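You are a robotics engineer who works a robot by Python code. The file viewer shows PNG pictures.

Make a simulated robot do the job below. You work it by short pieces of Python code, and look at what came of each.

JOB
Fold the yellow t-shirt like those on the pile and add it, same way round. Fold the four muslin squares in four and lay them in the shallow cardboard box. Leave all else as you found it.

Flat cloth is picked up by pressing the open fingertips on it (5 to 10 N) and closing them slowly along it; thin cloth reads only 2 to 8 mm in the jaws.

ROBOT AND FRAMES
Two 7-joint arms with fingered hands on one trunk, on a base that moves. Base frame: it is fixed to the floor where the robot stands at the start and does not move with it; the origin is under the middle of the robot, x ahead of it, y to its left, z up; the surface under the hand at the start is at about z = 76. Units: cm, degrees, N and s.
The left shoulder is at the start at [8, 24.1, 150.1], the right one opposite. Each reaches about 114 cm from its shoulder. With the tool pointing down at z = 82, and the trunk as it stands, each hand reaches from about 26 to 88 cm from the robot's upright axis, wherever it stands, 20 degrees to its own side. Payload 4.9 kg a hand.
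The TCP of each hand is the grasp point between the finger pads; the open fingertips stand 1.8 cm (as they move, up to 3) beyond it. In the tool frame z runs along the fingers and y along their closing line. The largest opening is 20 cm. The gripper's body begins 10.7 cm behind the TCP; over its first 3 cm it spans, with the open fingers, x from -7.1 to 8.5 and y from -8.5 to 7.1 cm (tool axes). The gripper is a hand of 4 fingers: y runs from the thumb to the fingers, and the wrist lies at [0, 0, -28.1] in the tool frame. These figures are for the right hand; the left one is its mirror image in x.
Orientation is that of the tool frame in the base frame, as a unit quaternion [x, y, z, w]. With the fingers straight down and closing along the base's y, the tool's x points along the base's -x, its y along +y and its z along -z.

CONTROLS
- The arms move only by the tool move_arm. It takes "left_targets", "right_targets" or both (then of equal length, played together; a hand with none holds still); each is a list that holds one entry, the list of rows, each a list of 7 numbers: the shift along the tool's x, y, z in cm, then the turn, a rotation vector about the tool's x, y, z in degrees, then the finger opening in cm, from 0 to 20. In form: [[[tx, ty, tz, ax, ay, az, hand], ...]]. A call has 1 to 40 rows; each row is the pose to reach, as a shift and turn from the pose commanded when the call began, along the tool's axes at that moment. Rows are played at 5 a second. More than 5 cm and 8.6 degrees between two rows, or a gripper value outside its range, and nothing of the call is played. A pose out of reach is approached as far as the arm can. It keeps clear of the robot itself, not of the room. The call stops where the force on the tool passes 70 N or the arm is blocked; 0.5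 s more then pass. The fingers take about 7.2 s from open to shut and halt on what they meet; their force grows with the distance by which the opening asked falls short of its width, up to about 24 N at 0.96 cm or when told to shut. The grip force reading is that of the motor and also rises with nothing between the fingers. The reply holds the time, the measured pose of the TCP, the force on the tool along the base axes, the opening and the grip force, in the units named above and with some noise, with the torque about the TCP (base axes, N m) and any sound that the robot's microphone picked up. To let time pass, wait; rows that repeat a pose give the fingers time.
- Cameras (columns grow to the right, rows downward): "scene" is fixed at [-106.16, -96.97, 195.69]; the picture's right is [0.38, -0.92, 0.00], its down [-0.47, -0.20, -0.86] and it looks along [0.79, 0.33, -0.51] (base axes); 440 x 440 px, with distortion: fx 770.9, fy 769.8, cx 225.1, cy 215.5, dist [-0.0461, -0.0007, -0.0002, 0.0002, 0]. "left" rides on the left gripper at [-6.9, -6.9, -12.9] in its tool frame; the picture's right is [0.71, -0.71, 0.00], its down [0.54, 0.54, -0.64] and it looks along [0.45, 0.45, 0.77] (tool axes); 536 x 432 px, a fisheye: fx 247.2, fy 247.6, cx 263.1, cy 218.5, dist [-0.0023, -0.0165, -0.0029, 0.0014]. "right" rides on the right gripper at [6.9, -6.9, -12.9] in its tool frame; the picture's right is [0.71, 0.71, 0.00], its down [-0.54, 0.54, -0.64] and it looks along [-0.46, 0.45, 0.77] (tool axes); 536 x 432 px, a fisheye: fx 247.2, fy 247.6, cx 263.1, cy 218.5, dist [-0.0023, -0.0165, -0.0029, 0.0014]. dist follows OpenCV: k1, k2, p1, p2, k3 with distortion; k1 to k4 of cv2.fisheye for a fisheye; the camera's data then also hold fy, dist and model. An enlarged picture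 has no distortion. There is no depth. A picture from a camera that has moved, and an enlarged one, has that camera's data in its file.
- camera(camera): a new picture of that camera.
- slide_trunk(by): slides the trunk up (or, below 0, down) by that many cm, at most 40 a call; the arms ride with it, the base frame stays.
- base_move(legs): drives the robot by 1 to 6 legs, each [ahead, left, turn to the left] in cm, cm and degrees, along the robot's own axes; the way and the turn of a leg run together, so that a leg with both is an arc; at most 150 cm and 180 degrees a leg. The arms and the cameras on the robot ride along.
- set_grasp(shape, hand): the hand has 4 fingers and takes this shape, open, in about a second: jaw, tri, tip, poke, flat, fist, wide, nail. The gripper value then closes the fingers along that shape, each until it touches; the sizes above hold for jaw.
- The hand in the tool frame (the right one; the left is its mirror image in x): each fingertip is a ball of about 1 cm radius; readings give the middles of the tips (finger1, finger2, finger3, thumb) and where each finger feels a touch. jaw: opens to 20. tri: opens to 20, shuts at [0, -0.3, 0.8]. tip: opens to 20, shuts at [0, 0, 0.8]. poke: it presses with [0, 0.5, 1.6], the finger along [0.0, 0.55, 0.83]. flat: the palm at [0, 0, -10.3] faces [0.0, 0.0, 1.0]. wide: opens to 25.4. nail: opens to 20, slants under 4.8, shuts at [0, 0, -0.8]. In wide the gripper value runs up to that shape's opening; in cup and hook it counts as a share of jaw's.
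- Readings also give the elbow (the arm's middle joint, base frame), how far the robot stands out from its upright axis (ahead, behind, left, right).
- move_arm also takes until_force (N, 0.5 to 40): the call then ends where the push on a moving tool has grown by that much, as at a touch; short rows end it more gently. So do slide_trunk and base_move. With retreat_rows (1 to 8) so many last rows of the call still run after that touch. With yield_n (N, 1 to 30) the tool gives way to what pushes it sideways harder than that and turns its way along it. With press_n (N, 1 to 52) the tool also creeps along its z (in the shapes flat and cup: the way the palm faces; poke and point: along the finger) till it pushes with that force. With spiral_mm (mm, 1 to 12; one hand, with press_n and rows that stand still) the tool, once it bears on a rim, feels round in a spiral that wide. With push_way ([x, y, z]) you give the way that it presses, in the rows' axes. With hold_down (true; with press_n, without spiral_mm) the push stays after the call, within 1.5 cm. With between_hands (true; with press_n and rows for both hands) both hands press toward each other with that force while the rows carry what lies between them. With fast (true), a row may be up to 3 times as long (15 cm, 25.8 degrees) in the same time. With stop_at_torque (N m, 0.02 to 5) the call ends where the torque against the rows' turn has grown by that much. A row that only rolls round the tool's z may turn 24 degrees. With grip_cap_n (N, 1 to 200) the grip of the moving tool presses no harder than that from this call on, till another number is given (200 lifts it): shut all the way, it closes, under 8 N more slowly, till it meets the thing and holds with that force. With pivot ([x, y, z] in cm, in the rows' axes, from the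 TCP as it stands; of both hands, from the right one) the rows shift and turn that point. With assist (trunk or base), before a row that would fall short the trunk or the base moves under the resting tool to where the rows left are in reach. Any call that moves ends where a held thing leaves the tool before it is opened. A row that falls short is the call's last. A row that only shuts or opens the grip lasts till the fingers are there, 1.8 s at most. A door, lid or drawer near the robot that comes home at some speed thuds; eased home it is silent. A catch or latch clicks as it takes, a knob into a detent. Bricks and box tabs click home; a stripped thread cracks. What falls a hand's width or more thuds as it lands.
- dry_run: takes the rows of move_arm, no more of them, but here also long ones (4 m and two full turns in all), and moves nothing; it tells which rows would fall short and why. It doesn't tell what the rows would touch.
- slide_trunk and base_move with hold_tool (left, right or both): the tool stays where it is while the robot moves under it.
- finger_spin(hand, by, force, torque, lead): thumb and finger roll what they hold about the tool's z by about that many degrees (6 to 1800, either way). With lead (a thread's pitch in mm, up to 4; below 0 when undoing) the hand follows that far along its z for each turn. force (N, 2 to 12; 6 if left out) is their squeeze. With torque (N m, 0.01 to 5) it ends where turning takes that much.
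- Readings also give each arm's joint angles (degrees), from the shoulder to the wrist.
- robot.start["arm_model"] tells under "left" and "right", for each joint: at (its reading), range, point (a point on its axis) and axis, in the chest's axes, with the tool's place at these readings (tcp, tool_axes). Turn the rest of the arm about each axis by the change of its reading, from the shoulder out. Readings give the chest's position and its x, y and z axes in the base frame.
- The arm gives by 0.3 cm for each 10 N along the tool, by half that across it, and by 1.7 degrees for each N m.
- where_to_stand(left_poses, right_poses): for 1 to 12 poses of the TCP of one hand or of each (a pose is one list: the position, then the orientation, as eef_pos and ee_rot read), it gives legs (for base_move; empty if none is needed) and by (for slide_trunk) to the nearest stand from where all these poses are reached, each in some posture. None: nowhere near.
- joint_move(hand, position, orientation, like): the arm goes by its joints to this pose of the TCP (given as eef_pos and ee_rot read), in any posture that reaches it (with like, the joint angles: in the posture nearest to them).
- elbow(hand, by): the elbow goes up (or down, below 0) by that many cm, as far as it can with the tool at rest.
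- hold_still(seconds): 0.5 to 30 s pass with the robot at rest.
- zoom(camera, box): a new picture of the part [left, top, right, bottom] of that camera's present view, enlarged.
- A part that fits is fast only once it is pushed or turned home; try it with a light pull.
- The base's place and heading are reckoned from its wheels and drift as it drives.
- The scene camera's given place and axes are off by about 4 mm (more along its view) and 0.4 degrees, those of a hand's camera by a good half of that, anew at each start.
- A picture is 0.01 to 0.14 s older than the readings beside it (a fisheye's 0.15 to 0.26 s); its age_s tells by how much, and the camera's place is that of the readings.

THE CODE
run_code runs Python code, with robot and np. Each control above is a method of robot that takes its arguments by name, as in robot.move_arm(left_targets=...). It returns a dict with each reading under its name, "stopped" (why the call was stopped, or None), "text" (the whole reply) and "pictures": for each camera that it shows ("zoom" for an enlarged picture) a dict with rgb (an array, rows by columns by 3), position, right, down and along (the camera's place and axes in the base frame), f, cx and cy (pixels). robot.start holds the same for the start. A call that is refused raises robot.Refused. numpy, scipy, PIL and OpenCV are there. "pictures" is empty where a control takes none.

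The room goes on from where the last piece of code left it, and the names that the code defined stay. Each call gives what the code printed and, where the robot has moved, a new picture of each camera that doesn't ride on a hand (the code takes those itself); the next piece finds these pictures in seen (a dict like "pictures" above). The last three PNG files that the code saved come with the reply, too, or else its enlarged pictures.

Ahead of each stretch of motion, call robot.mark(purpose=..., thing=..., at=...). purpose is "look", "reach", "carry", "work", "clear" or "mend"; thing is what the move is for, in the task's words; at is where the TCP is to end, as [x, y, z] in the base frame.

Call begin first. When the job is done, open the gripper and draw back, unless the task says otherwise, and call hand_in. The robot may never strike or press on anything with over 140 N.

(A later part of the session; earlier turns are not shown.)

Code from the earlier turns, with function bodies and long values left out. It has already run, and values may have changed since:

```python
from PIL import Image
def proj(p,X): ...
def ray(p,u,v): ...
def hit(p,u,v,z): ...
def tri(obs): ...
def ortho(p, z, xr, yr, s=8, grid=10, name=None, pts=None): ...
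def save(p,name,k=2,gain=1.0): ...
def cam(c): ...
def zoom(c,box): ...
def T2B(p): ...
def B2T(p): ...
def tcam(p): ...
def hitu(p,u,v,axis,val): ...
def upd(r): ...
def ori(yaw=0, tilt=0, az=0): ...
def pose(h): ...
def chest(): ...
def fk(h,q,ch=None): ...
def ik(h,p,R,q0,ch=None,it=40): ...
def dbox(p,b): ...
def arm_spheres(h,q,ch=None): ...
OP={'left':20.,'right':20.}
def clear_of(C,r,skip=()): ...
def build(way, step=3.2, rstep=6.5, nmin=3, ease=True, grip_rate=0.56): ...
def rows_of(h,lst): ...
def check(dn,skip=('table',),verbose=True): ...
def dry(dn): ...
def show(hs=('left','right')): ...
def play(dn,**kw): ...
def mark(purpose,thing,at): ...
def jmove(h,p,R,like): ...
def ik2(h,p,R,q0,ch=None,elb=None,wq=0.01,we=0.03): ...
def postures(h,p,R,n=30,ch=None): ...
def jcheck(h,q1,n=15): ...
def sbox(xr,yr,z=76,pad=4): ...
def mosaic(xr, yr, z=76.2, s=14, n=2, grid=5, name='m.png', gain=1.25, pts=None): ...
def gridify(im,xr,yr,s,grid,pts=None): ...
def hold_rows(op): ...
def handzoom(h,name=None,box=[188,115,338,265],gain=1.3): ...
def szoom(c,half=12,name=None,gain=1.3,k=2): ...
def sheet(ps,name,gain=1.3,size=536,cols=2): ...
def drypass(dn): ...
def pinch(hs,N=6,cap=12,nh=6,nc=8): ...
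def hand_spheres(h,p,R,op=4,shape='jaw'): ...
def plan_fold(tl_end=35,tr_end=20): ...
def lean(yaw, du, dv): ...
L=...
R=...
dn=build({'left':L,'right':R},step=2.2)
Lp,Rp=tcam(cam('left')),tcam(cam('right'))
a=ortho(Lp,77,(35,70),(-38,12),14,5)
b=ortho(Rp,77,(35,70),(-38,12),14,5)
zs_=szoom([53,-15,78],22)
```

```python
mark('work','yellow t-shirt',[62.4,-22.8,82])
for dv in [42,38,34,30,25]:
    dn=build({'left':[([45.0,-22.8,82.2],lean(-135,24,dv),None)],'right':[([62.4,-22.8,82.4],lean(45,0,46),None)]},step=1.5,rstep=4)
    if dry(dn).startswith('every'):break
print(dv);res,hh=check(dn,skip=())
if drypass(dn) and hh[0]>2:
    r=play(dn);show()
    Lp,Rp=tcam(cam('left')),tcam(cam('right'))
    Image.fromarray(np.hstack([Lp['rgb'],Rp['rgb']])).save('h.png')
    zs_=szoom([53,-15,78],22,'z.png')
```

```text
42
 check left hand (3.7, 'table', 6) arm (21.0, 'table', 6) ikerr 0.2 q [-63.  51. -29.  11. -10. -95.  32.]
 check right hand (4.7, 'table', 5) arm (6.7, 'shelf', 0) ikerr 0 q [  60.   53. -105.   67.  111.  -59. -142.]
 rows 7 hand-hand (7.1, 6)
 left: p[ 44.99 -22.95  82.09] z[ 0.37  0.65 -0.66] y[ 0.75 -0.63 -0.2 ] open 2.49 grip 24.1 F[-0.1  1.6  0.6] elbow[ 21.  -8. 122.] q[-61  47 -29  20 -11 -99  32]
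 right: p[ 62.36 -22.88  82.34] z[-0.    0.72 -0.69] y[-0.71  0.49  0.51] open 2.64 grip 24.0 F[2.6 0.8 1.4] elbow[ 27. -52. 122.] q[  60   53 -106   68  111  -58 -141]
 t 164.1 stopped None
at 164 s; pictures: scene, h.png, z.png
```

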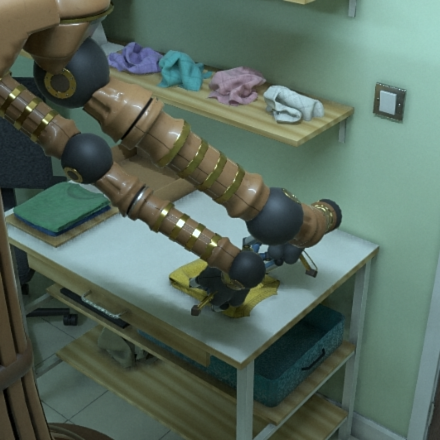

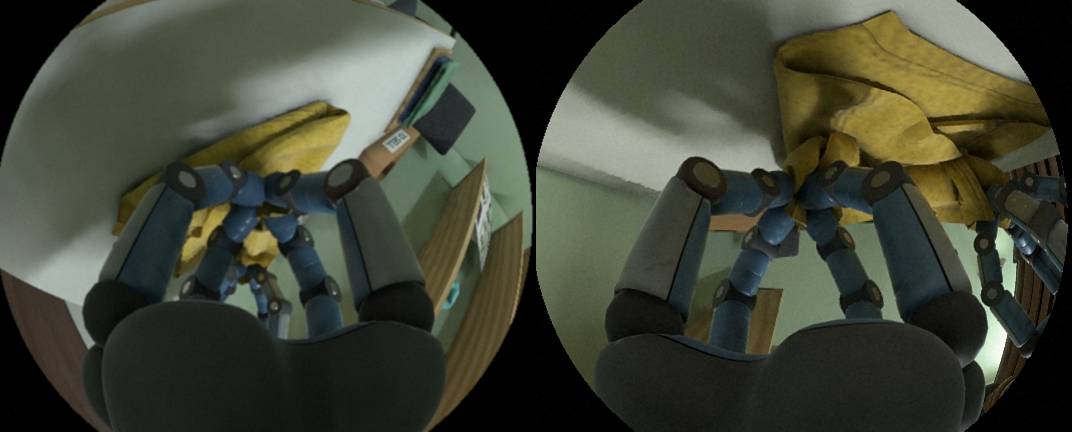

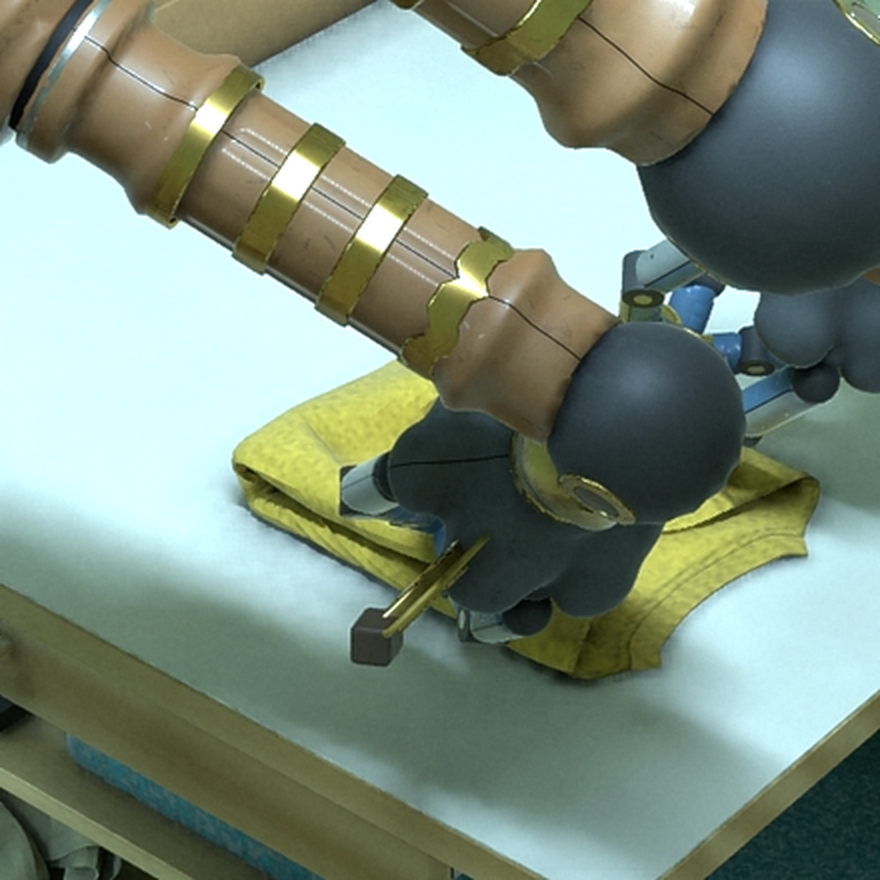

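```python
print('roll edge',tri([(zs_,233/2,457/2),(Lp,351,114)]))
print('collar near tip',hit(zs_,661/2,668/2,76.3).round(1),'far',hit(zs_,807/2,554/2,76.3).round(1),'near shoulder',hit(zs_,578/2,679/2,76.3).round(1))
handzoom('left','l.png',[100,60,370,330],1.5)
handzoom('right','r.png',[230,0,490,260],1.3)
```

```text
roll edge (array([44.27, -9.01, 79.29]), [0.18, 0.18])
collar near tip [ 47.  -33.3  76.3] far [ 58.5 -33.5  76.3] near shoulder [ 43.9 -30.7  76.3]
at 164 s; pictures: l.png, r.png
```

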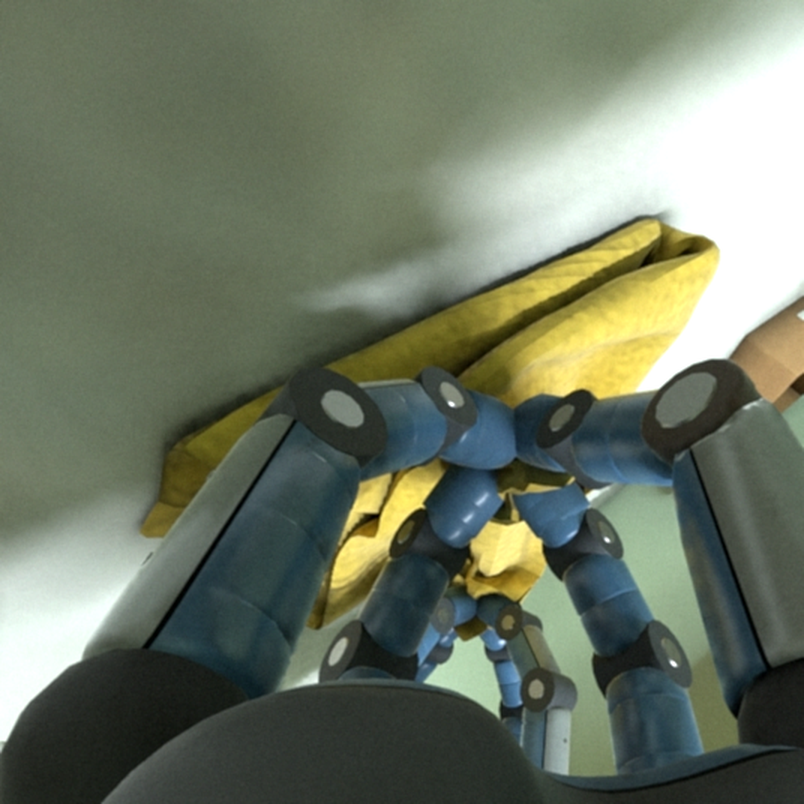

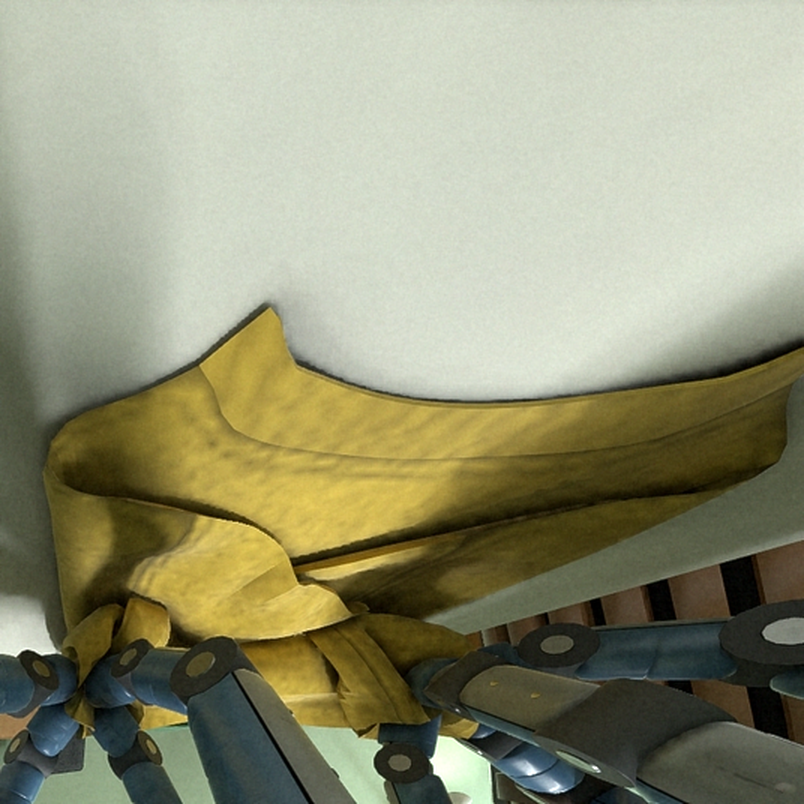

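```python
mark('clear','yellow t-shirt',[62.4,-27,82])
OP['left']=OP['right']=2.0
dn=build({'left':[([45.0,-23.2,82.2],None,4.8),([45.0,-25.5,81.8],lean(-135,24,32),4.8)],'right':[([62.4,-23.2,82.3],None,4.8),([62.4,-25.5,81.8],None,4.8)]},step=1.2,rstep=4)
res,hh=check(dn,skip=())
if drypass(dn) and hh[0]>2:
    r=play(dn);show()
    Lp,Rp=tcam(cam('left')),tcam(cam('right'))
    handzoom('left','l.png',[100,60,370,330],1.5)
    handzoom('right','r.png',[200,20,490,310],1.3)
    zs_=szoom([53,-20,78],20,'z.png')
```

```text
check left hand (2.0, 'table', 9) arm (19.0, 'wall', 7) ikerr 181.7 q [106. -47. 146.  16. 160.  99. 171.]
 check right hand (2.5, 'table', 9) arm (14.7, 'shelf', 0) ikerr 0 q [  60.   53. -105.   63.  112.  -61. -145.]
 rows 10 hand-hand (6.6, 9)
 left: p[ 44.94 -25.34  81.88] z[ 0.38  0.52 -0.76] y[ 0.73 -0.68 -0.09] open 4.8 grip 0.0 F[-0.3  1.8 -0.6] elbow[ 22.  -2. 118.] q[ -54   39  -32   40  -11 -101   31]
 right: p[ 62.44 -25.46  81.78] z[-0.    0.72 -0.69] y[-0.71  0.49  0.51] open 4.86 grip 0.0 F[ 2.1 -0.8  2.2] elbow[ 27. -52. 122.] q[  60   52 -105   65  111  -61 -144]
 t 167.3 stopped None
at 171 s; pictures: scene, l.png, r.png, z.png
```

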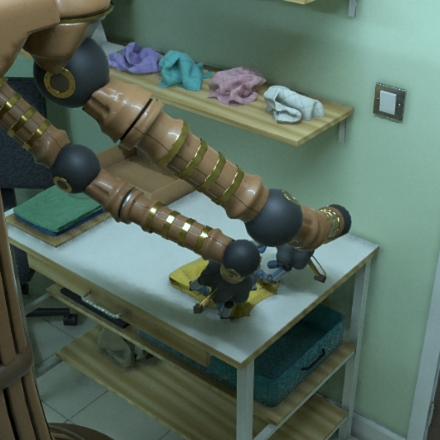

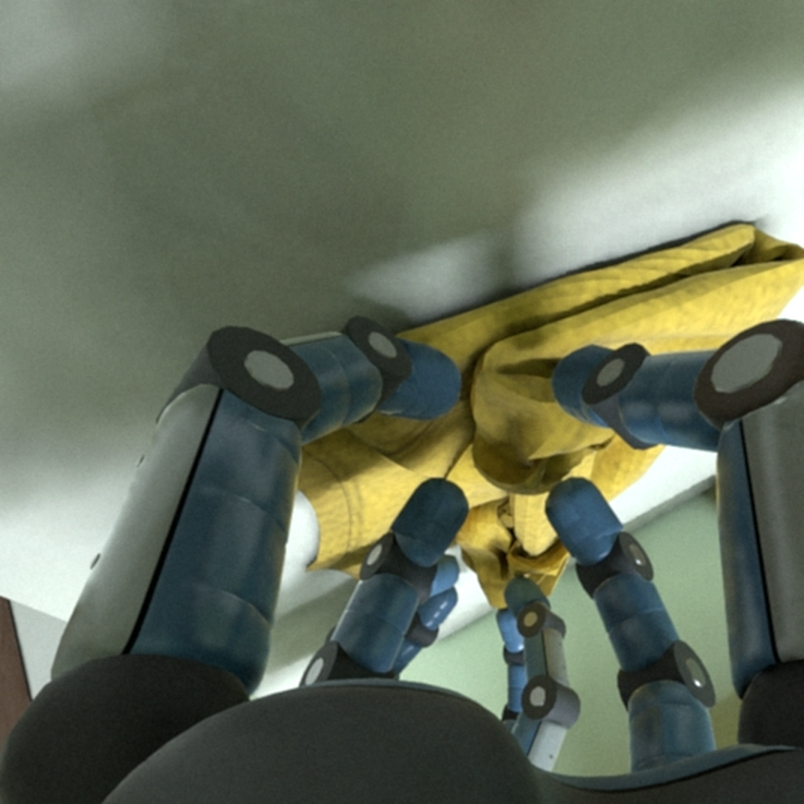

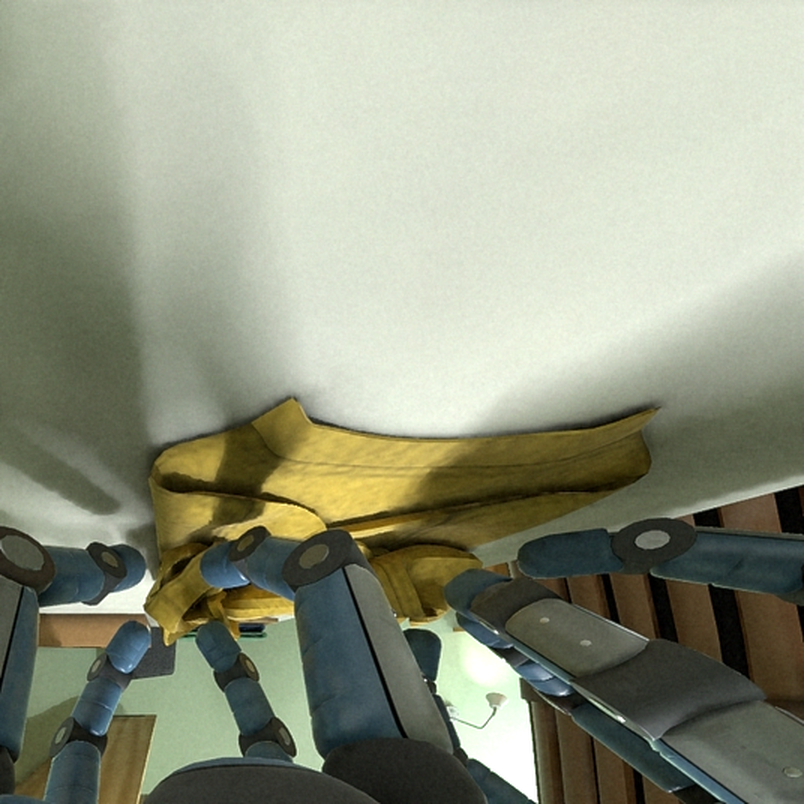

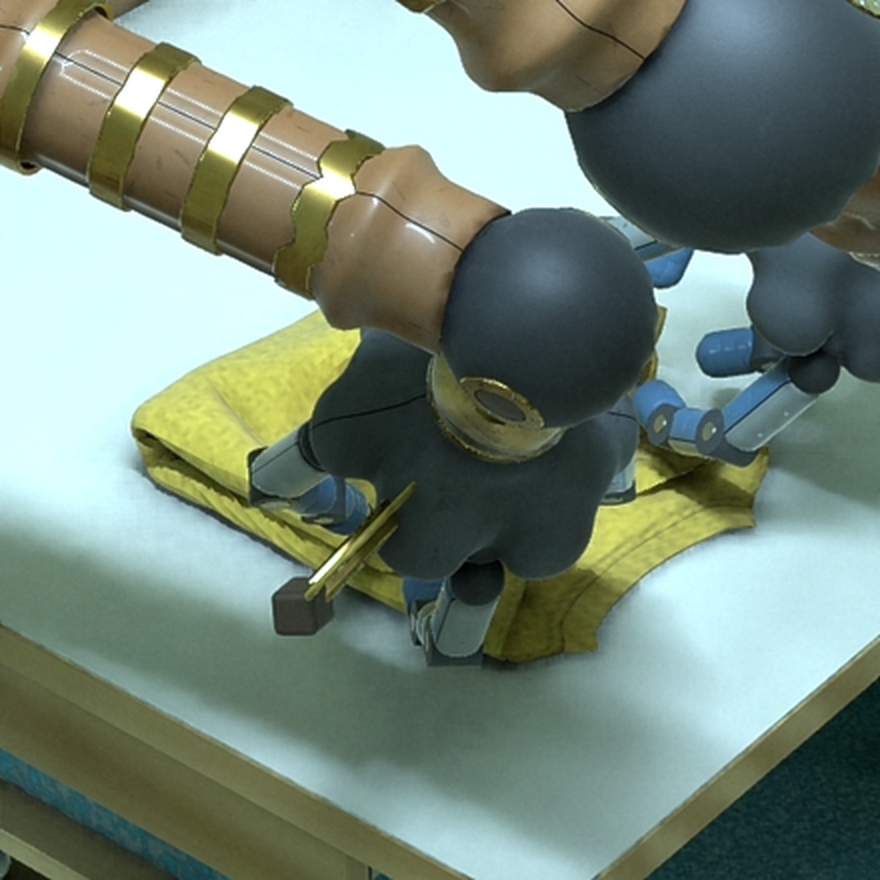

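```python
mark('clear','yellow t-shirt',[48,-8,92])
dn=build({'left':[([44,-25,87],lean(-135,20,20),4.8),([46,-8,92],lean(-160,12,-5),4.8)],'right':[([62,-27,87],lean(45,5,36),4.8),([58,-32,92],lean(45,12,15),4.8)]},step=3)
res,hh=check(dn,skip=())
if drypass(dn) and hh[0]>2:
    r=play(dn);show()
    Lp,Rp=tcam(cam('left')),tcam(cam('right'))
    a=ortho(Lp,78,(38,70),(-38,0),14,5);b=ortho(Rp,78,(38,70),(-38,0),14,5)
    Image.fromarray(np.hstack([a,b])).save('o.png')
    sheet([handzoom('left',box=[100,0,380,280]),handzoom('right',box=[150,20,430,300])],'s.png',1.3,640)
    zs_=szoom([53,-20,78],17,'z.png')
```

```text
check left hand (3.6, 'table', 0) arm (25.5, 'shelf', 9) ikerr 0 q [ -17.    3.  -26.  112.   -3. -103.  -29.]
 check right hand (3.9, 'table', 0) arm (12.6, 'shelf', 3) ikerr 0 q [  70.   76. -121.  107.   68.  -47.  -91.]
 rows 10 hand-hand (6.3, 5)
 left: p[46.04 -7.97 92.05] z[ 0.21 -0.09 -0.97] y[ 0.32 -0.93  0.15] open 4.8 grip 0.0 F[-0.9  1.1 -0.4] elbow[ 11.  21. 105.] q[ -17    3  -25  113   -3 -103  -29]
 right: p[ 58.05 -32.03  92.02] z[ 0.21  0.25 -0.94] y[-0.71  0.7   0.03] open 4.86 grip 0.1 F[1.4 0.4 2.2] elbow[ 24. -63. 137.] q[  71   76 -121  108   67  -47  -90]
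 t 175.5 stopped None
at 175 s; pictures: scene, o.png, s.png, z.png
```

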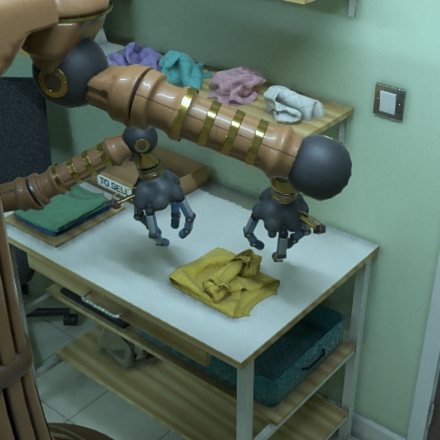

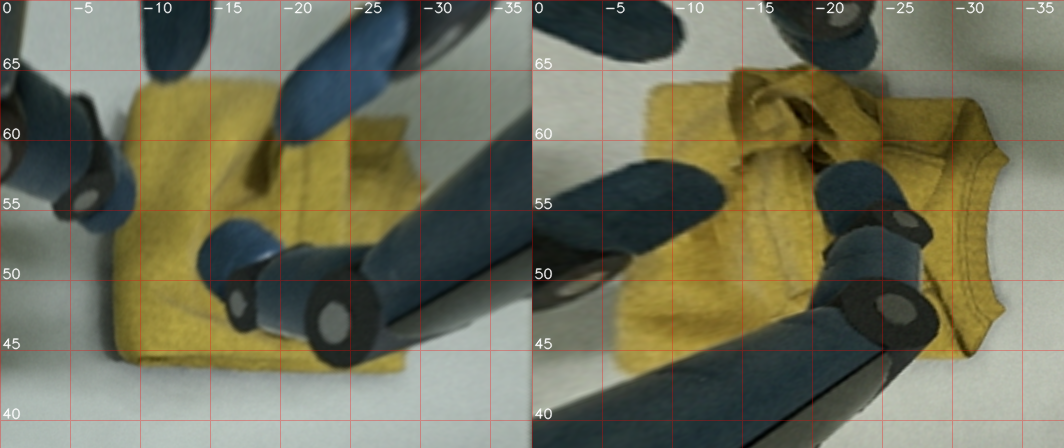

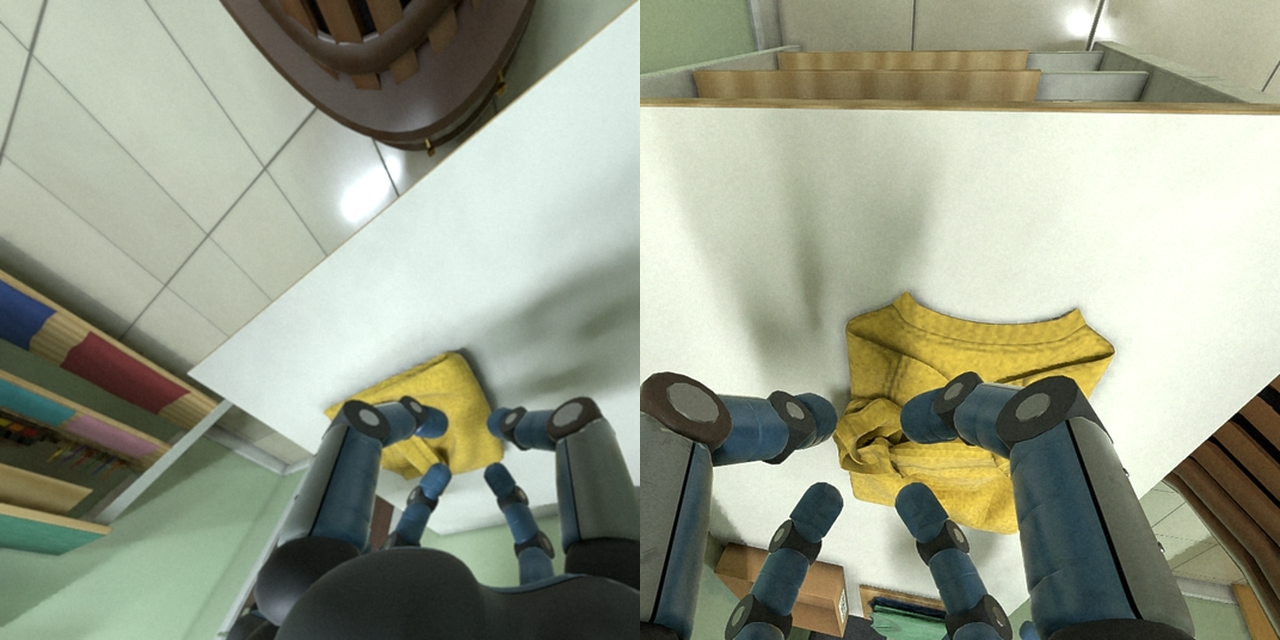

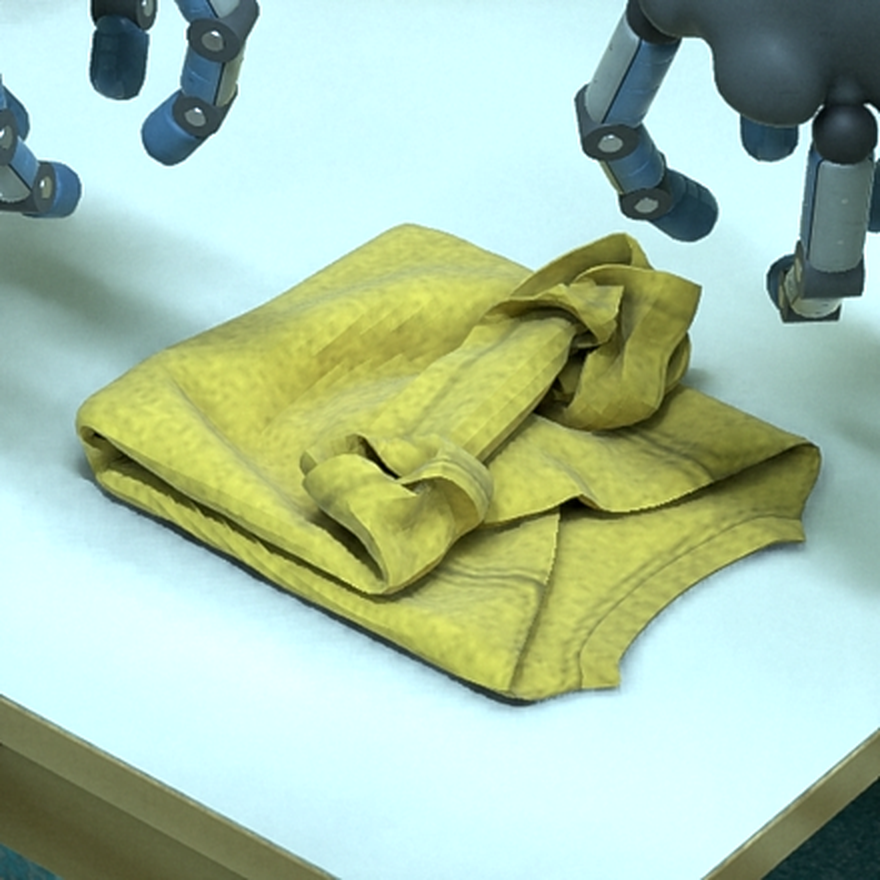

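```python
print('roll near end',tri([(zs_,76/2,422/2),(tcam(zoom('left',[100,0,380,280])),461*536/640,352*536/640)]))
print('far end at z',[hit(zs_,405/2,225/2,z).round(1) for z in (78.5,79,79.5)])
handzoom('left','l.png',[230,130,350,250],1.4)
L=[([46.5,-4,84],lean(-135,0,-42),5.5),([46.5,-9.3,79.7],lean(-135,0,-48),5.5),([46.5,-18,96],lean(-135,5,-15),0),([46.5,-20,108],lean(-145,12,0),0),([50,8,110],lean(-180,20,0),0),([60,45,109],lean(-220,25,0),0),([63,47.3,106],lean(-225,28,0),0),([41,47.3,84.5],lean(-225,45,0),0)]
R=[([61,-12,90],lean(45,0,-30),5.5),([61,-9.3,79.7],lean(45,0,-48),5.5),([61,-18,96],lean(45,8,-15),0),([60.8,-22.5,108],lean(35,15,0),0),([60.3,-2.3,110],lean(0,20,0),0),([61.3,30.6,109],lean(-40,25,0),0),([63,32.8,106],lean(-45,28,0),0),([41,32.8,84.5],lean(-45,45,0),0)]
dn=build({'left':L,'right':R});check(dn)
def longdry(way):
    return robot.dry_run(**{h+'_targets':[rows_of(h,[(np.array(p,float),r_,o) for p,r_,o in w])] for h,w in way.items()})['text']
sub={h:dn[h][2::3] for h in dn}
print(longdry(sub))
```

```text
roll near end (array([44.69, -8.21, 78.26]), [0.13, 0.13])
far end at z [array([63.5, -9.6, 78.5]), array([ 62.9, -10.1,  79. ]), array([ 62.3, -10.6,  79.5])]
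 check left hand (1.8, 'pile', 62) arm (18.7, 'table', 11) ikerr 5.9 q [ 106.   71. -146.  115.  -26.  -29.  -47.]
 check right hand (1.8, 'pile', 62) arm (4.3, 'shelf', 8) ikerr 0 q [ -29.   49. -100.   73.   10.  -92.   74.]
 rows 63 hand-hand (2.3, 22)
every row is in reach
left fingertips at the last pose, as now bent (base frame): [[52.1, 36.4, 82.2], [50.7, 31.9, 82.2], [54.0, 31.0, 85.6], [55.3, 35.5, 85.6]]
right fingertips at the last pose, as now bent (base frame): [[48.0, 22.7, 82.4], [51.2, 21.7, 85.8], [49.9, 17.2, 85.7], [46.6, 18.1, 82.4]]
at 175 s; pictures: scene, l.png
```

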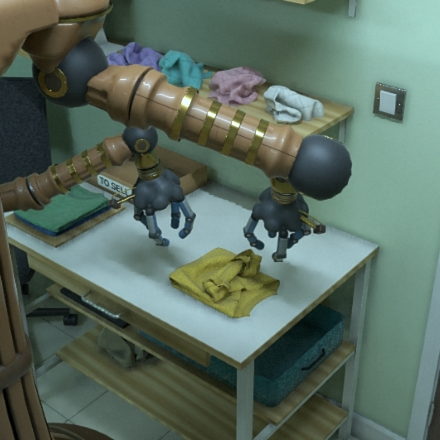

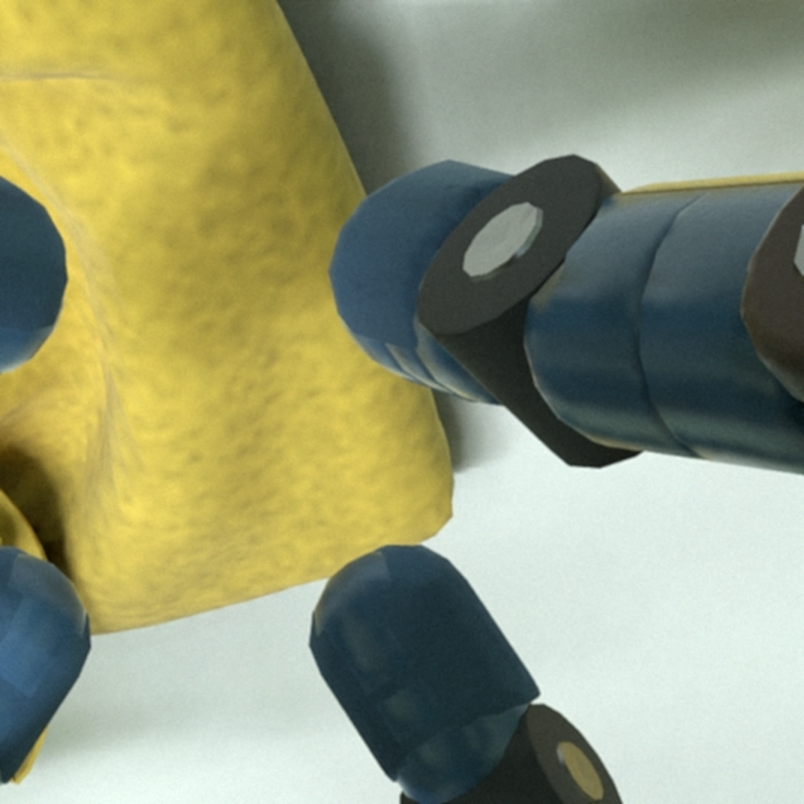

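```python
mark('reach','yellow t-shirt',[60.9,-7.5,80])
L=[([46.3,-4,88],lean(-145,6,-25),5.5),([46.5,-3.5,84],lean(-137,0,-42),5.5),([46.6,-6,80.2],lean(-135,0,-48),5.5)]
R=[([60.5,-20,91],lean(45,8,-10),5.5),([61,-7,86],lean(45,2,-38),5.5),([60.9,-7,80.2],lean(45,0,-48),5.5)]
dn=build({'left':L,'right':R},step=2.6);res,hh=check(dn,skip=())
if drypass(dn) and hh[0]>1.5:
    r=play(dn);show()
    sheet([handzoom('left',box=[160,70,370,280]),handzoom('right',box=[160,70,370,280]),szoom([46,-8,78],8),szoom([61,-9,78],8)],'s.png')
```

```text
check left hand (0.7, 'table', 14) arm (19.0, 'table', 14) ikerr 0 q [ -2.  -4. -11.  92.  47. -79. -39.]
 check right hand (0.7, 'table', 14) arm (6.2, 'shelf', 9) ikerr 0 q [ -13.   59. -115.   39.   65.  -94.  -68.]
 rows 15 hand-hand (2.5, 14)
 left: p[46.6  -5.91 80.17] z[ 0.   -0.74 -0.67] y[ 0.71 -0.48  0.52] open 5.49 grip 0.1 F[-2.1  2.3 -0.2] elbow[  6.  24. 105.] q[ -2  -5 -10  93  46 -79 -38]
 right: p[60.73 -6.88 80.26] z[ 0.   -0.74 -0.67] y[-0.71  0.47 -0.53] open 5.58 grip 0.2 F[-3.1 -1.5  0.7] elbow[ 42. -13. 125.] q[ -12   59 -115   42   64  -96  -66]
 t 179.6 stopped None
at 180 s; pictures: scene, s.png
```

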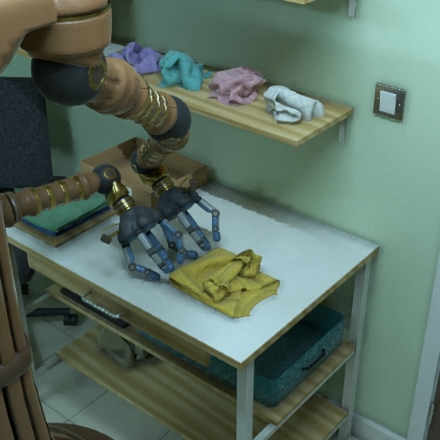

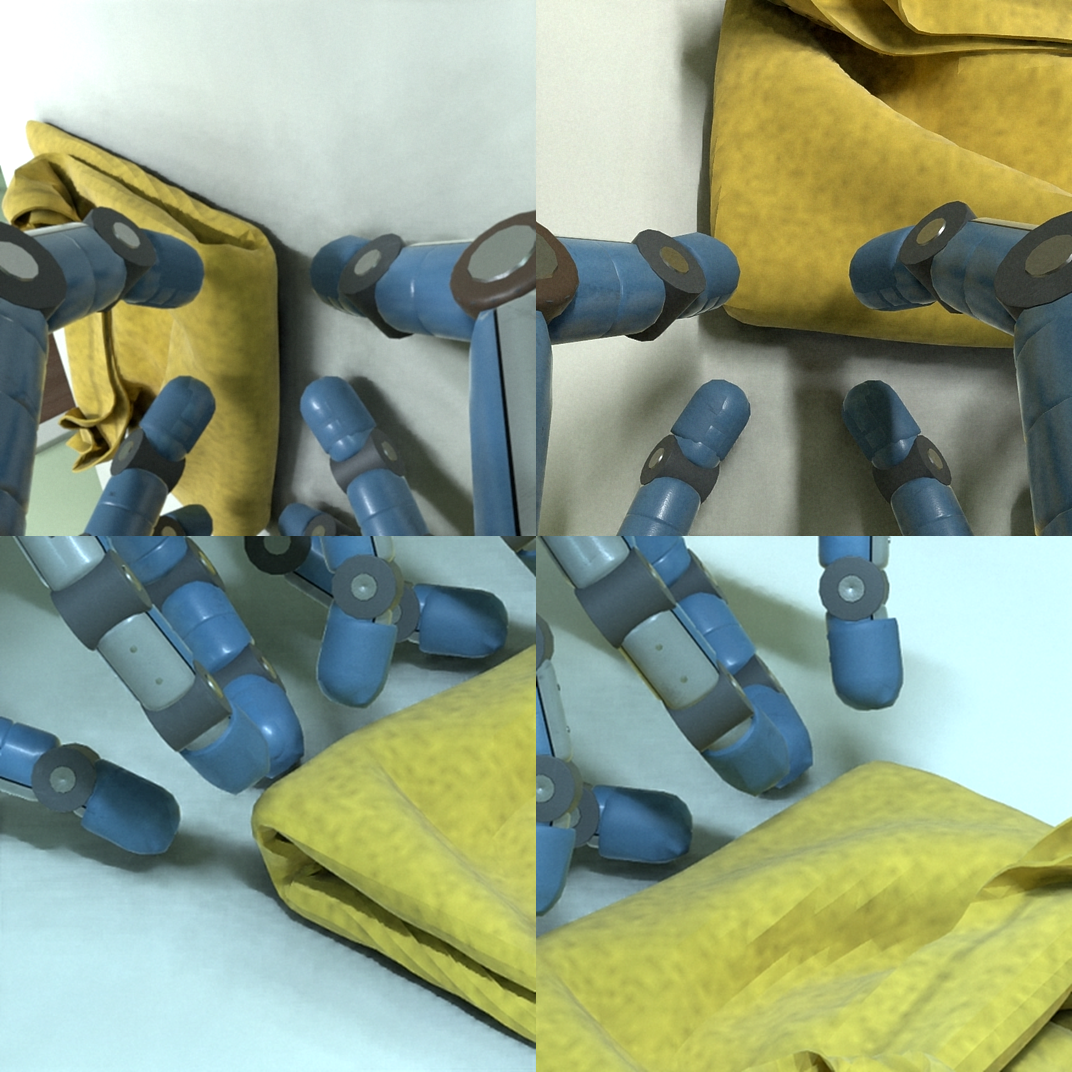

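```python
dn=build({'left':[([47.0,-8.9,79.65],None,5.5),([47.0,-10.0,79.1],None,3.4),([47.0,-10.6,78.7],None,1.6),([47.0,-10.6,78.7],None,0)],
          'right':[([60.8,-9.8,79.65],None,5.5),([60.8,-10.9,79.1],None,3.4),([60.8,-11.5,78.7],None,1.6),([60.8,-11.5,78.7],None,0)]},step=1.2,grip_rate=0.45)
res,hh=check(dn,skip=())
if drypass(dn):
    r=play(dn,grip_cap_n=200);show();print(r['left_fingertips'],r['right_fingertips'])
    sheet([handzoom('left',box=[160,70,370,280]),handzoom('right',box=[160,70,370,280]),szoom([46,-9,78],8),szoom([54,-16,78],17)],'s.png')
```

```text
check left hand (0.1, 'table', 3) arm (17.6, 'table', 11) ikerr 0 q [ -5.  -2. -14.  87.  46. -73. -35.]
 check right hand (0.1, 'table', 3) arm (11.0, 'shelf', 0) ikerr 0 q [  -6.   58. -117.   45.   62.  -93.  -66.]
 rows 17 hand-hand (2.0, 2)
 left: p[ 47.05 -10.63  78.75] z[ 0.   -0.75 -0.67] y[ 0.71 -0.47  0.53] open 3.09 grip 23.7 F[0.3 2.  1.1] elbow[  8.  23. 105.] q[ -4  -2 -14  88  47 -73 -36]
 right: p[ 60.77 -11.47  78.77] z[-0.   -0.74 -0.67] y[-0.71  0.48 -0.52] open 2.97 grip 24.2 F[-3.9 -3.1  2.2] elbow[ 43. -16. 125.] q[  -6   59 -118   46   63  -94  -65]
 t 183.6 stopped None
[[-1.43, 0.06, 0.16], [-0.21, 1.47, 0.32], [1.46, -0.24, 0.14], [0.0, -1.59, 0.38]] [[1.25, -0.21, 0.17], [-0.13, 1.38, 0.36], [-1.36, -0.01, 0.14], [-0.03, -1.59, 0.41]]
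at 186 s; pictures: scene, s.png
```

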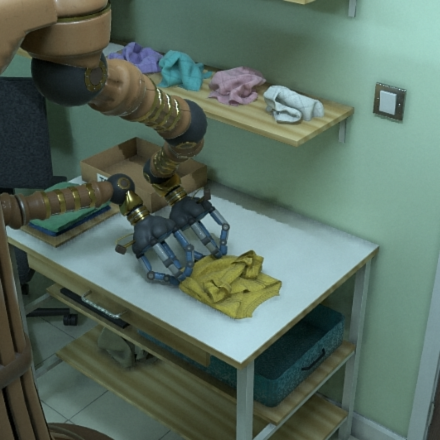

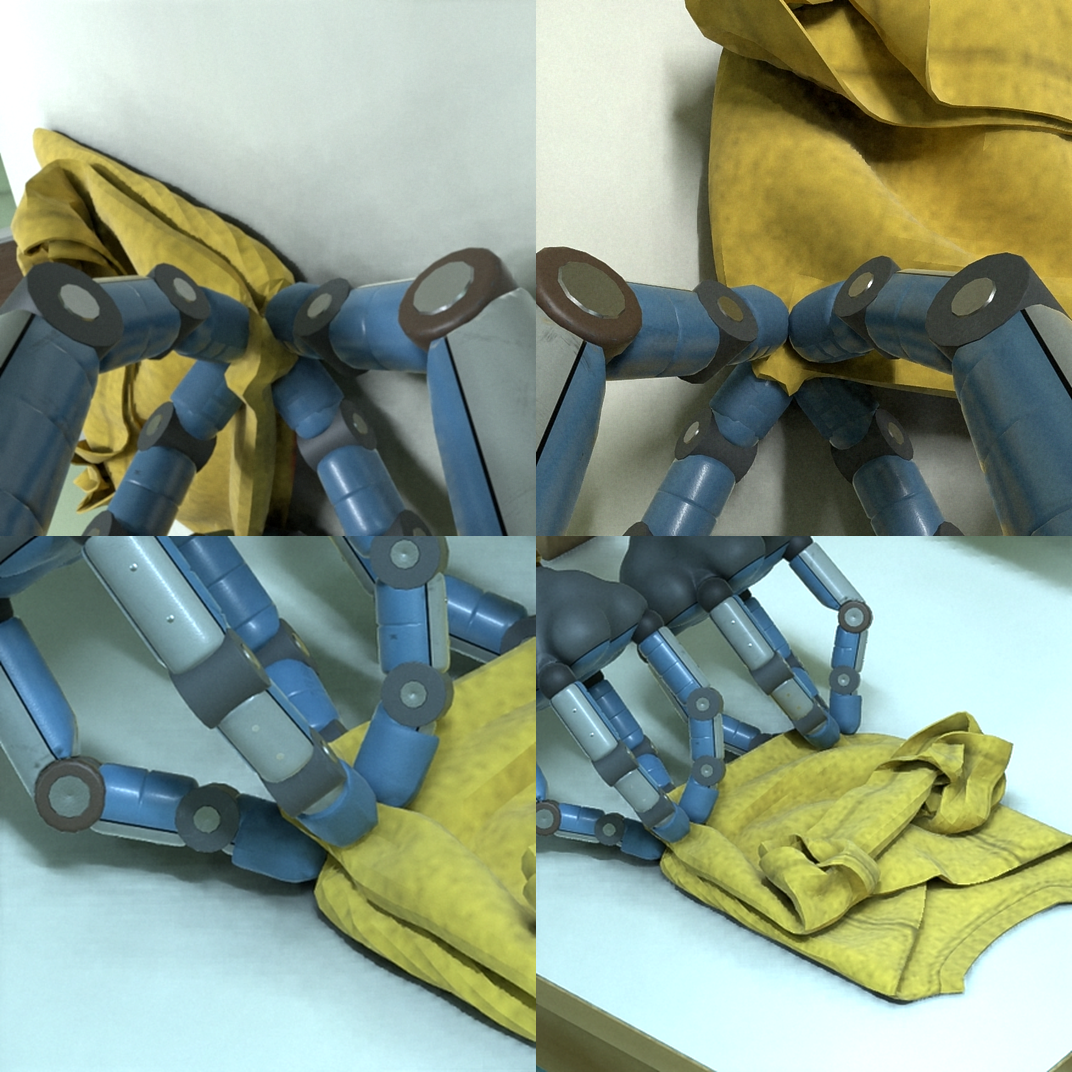

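```python
mark('carry','yellow t-shirt',[60.5,-22,105])
L=[([46.6,-12.5,85],lean(-135,0,-42),0),([46.2,-19,96],lean(-135,5,-22),0),([46,-22,105],lean(-135,12,-5),0)]
R=[([60.9,-13.2,85],lean(45,1,-42),0),([60.7,-19.5,96],lean(45,7,-22),0),([60.5,-22,105],lean(45,12,-5),0)]
dn=build({'left':L,'right':R},step=2.4);res,hh=check(dn,skip=())
if drypass(dn) and hh[0]>1.5:
    r=play(dn);show()
    Lp,Rp=tcam(cam('left')),tcam(cam('right'))
    Image.fromarray(np.hstack([Lp['rgb'],Rp['rgb']])).save('h.png')
    zs_=szoom([53,-22,92],20,'z.png')
```

```text
check left hand (2.1, 'table', 0) arm (18.9, 'table', 0) ikerr 1.8 q [ -24.   26.  -36.  106.    8. -114.   18.]
 check right hand (2.1, 'table', 0) arm (6.1, 'shelf', 4) ikerr 0 q [  51.   83. -109.  117.   61.  -77.  -63.]
 rows 15 hand-hand (2.3, 0)
 left: p[ 46.15 -22.16 104.93] z[ 0.22 -0.08 -0.97] y[ 0.69 -0.7   0.21] open 2.61 grip 24.0 F[ 3.3  0.8 -1.6] elbow[ 31.  16. 113.] q[ -11   32  -56  107   19 -114   29]
 right: p[ 60.57 -22.2  104.93] z[ 0.2  -0.09 -0.98] y[-0.69  0.69 -0.21] open 2.7 grip 24.0 F[-4.7 -1.8  0.7] elbow[ 37. -56. 144.] q[  51   84 -109  118   62  -77  -62]
 t 189.0 stopped None
at 191 s; pictures: scene, h.png, z.png
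```

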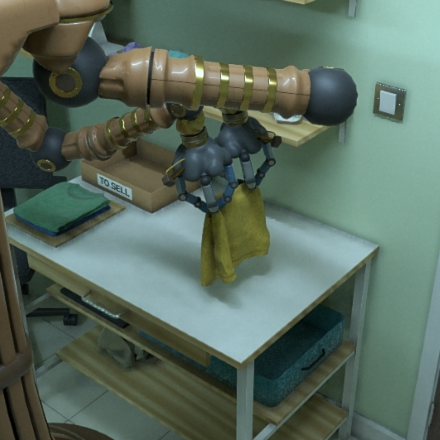

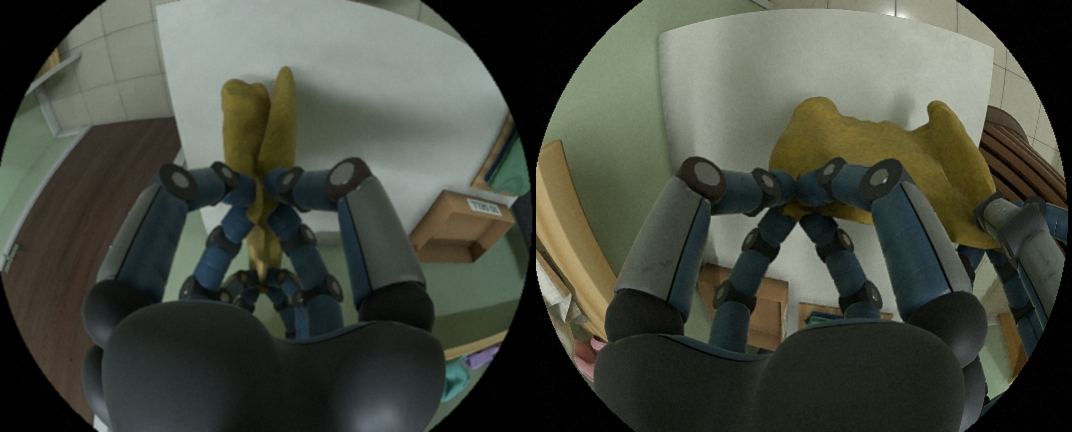

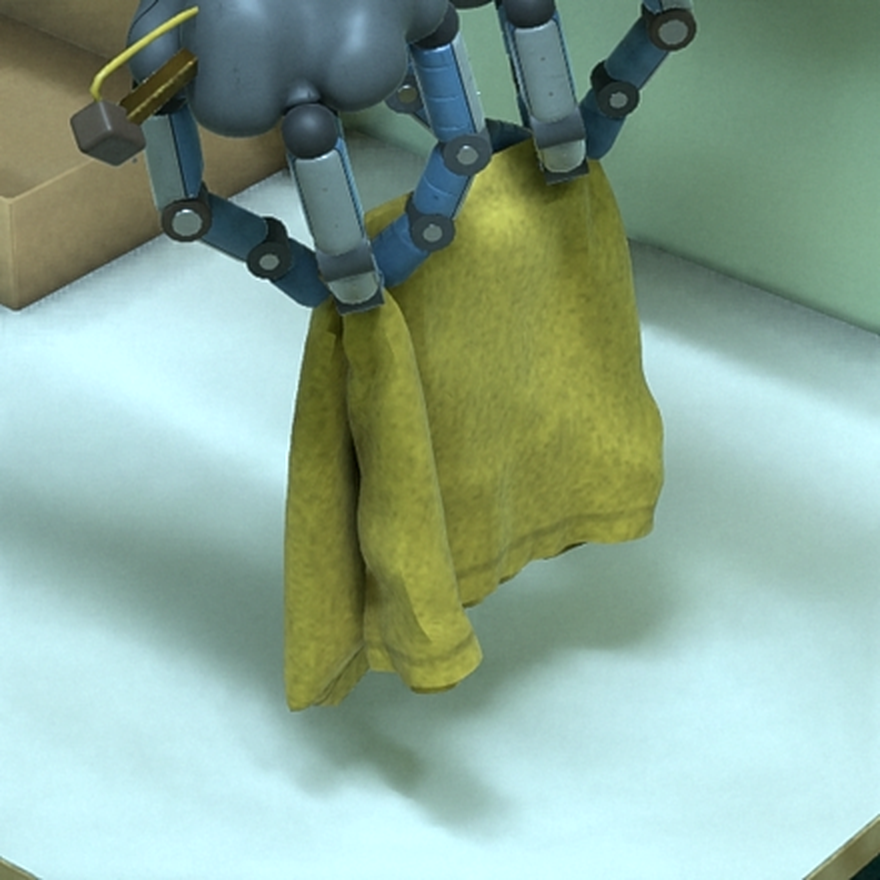

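```python
print('bottom near shoulder',tri([(zs_,291/2,710/2),(Lp,287,68)]),'hem',tri([(zs_,450/2,688/2),(Lp,232,80)]))
def pair(c,ang,half=7.05,du=20,dv=0):
    # ang: 0 = right hand at +u, -90 = right hand at -v
    d=np.array([np.cos(np.radians(ang)),np.sin(np.radians(ang)),0]);c=np.array(c,float)
    return (c-half*d,lean(-135+ang,du,dv),0),(c+half*d,lean(45+ang,du,dv),0)
W=[pair([53,-12,108.5],-12,du=17),pair([54,8,110],-42,du=22),pair([57,28,110],-75,du=26),pair([62,40.2,109],-90,du=28)]
dn=build({'left':[w[0] for w in W],'right':[w[1] for w in W]},step=2.6);res,hh=check(dn,skip=())
mark('carry','yellow t-shirt',[62,33,109])
if drypass(dn) and hh[0]>1.2:
    r=play(dn);show()
    Lp,Rp=tcam(cam('left')),tcam(cam('right'))
    Image.fromarray(np.hstack([Lp['rgb'],Rp['rgb']])).save('h.png')
    zs_=szoom([58,40,90],22,'z.png',1.5)
```

```text
bottom near shoulder (array([ 43.99, -20.8 ,  81.63]), [0.32, 0.32]) hem (array([ 45.32, -28.13,  85.07]), [0.4, 0.4])
 check left hand (4.5, 'shelf', 30) arm (21.2, 'upshelf', 30) ikerr 0.6 q [  80.   94. -115.  119.   56.  -47.  -82.]
 check right hand (4.5, 'shelf', 30) arm (17.3, 'upshelf', 1) ikerr 0 q [-17.  66. -78.  76.  35. -94.  42.]
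 rows 31 hand-hand (2.5, 30)
 left: p[ 62.09  47.39 108.79] z[ 0.46 -0.01 -0.89] y[-0.63 -0.71 -0.32] open 2.52 grip 23.6 F[-3.  -1.2 -0.2] elbow[ 20.  66. 157.] q[  76  102 -122  119   57  -38  -74]
 right: p[ 62.09  33.41 109.15] z[ 0.47 -0.01 -0.88] y[0.62 0.71 0.33] open 2.67 grip 24.4 F[ 1.7 -0.4  1. ] elbow[ 44.  -8. 132.] q[-17  66 -78  77  35 -94  42]
 t 197.6 stopped None
at 199 s; pictures: scene, h.png, z.png
```

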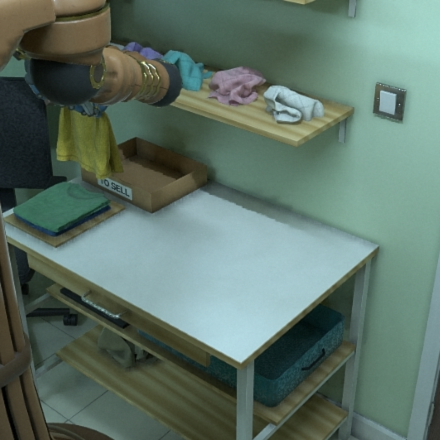

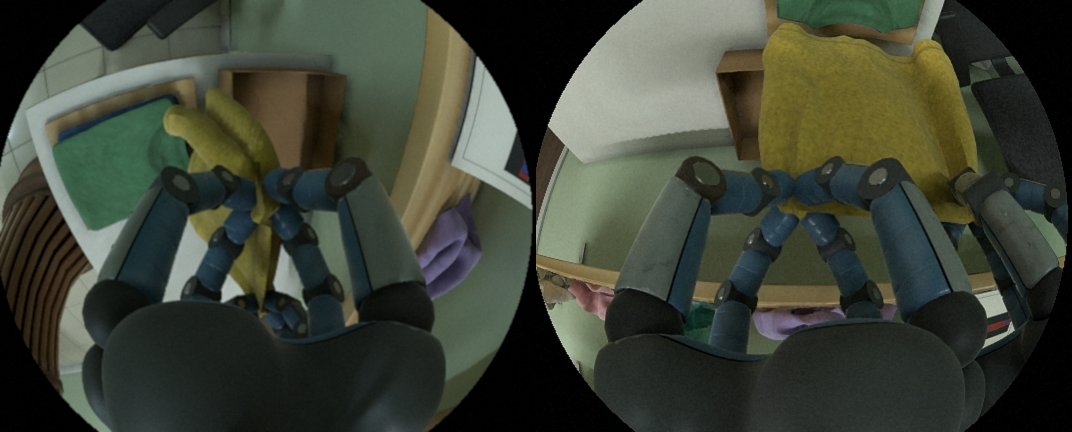

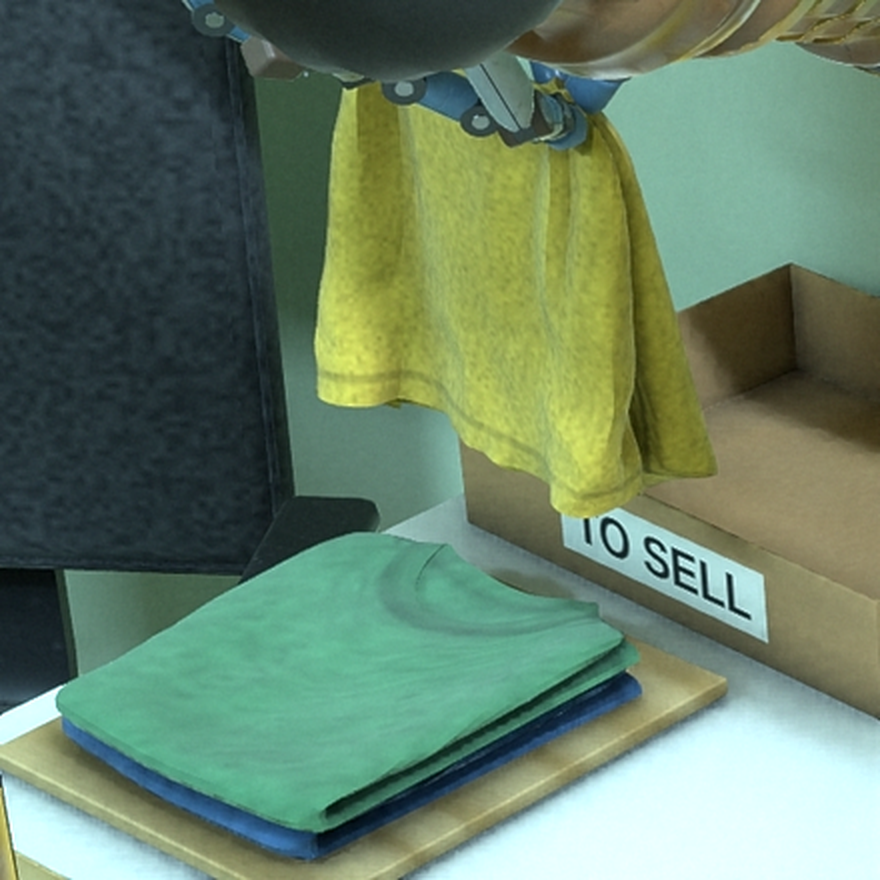

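```python
zl_=handzoom('left','l.png',[30,40,270,280],1.5)
zr_=handzoom('right','r.png',[210,0,430,220],1.3)
ortho(zs_,80.7,(32,70),(22,60),20,2,'o.png')
```

```text
at 199 s; pictures: l.png, r.png, o.png
```

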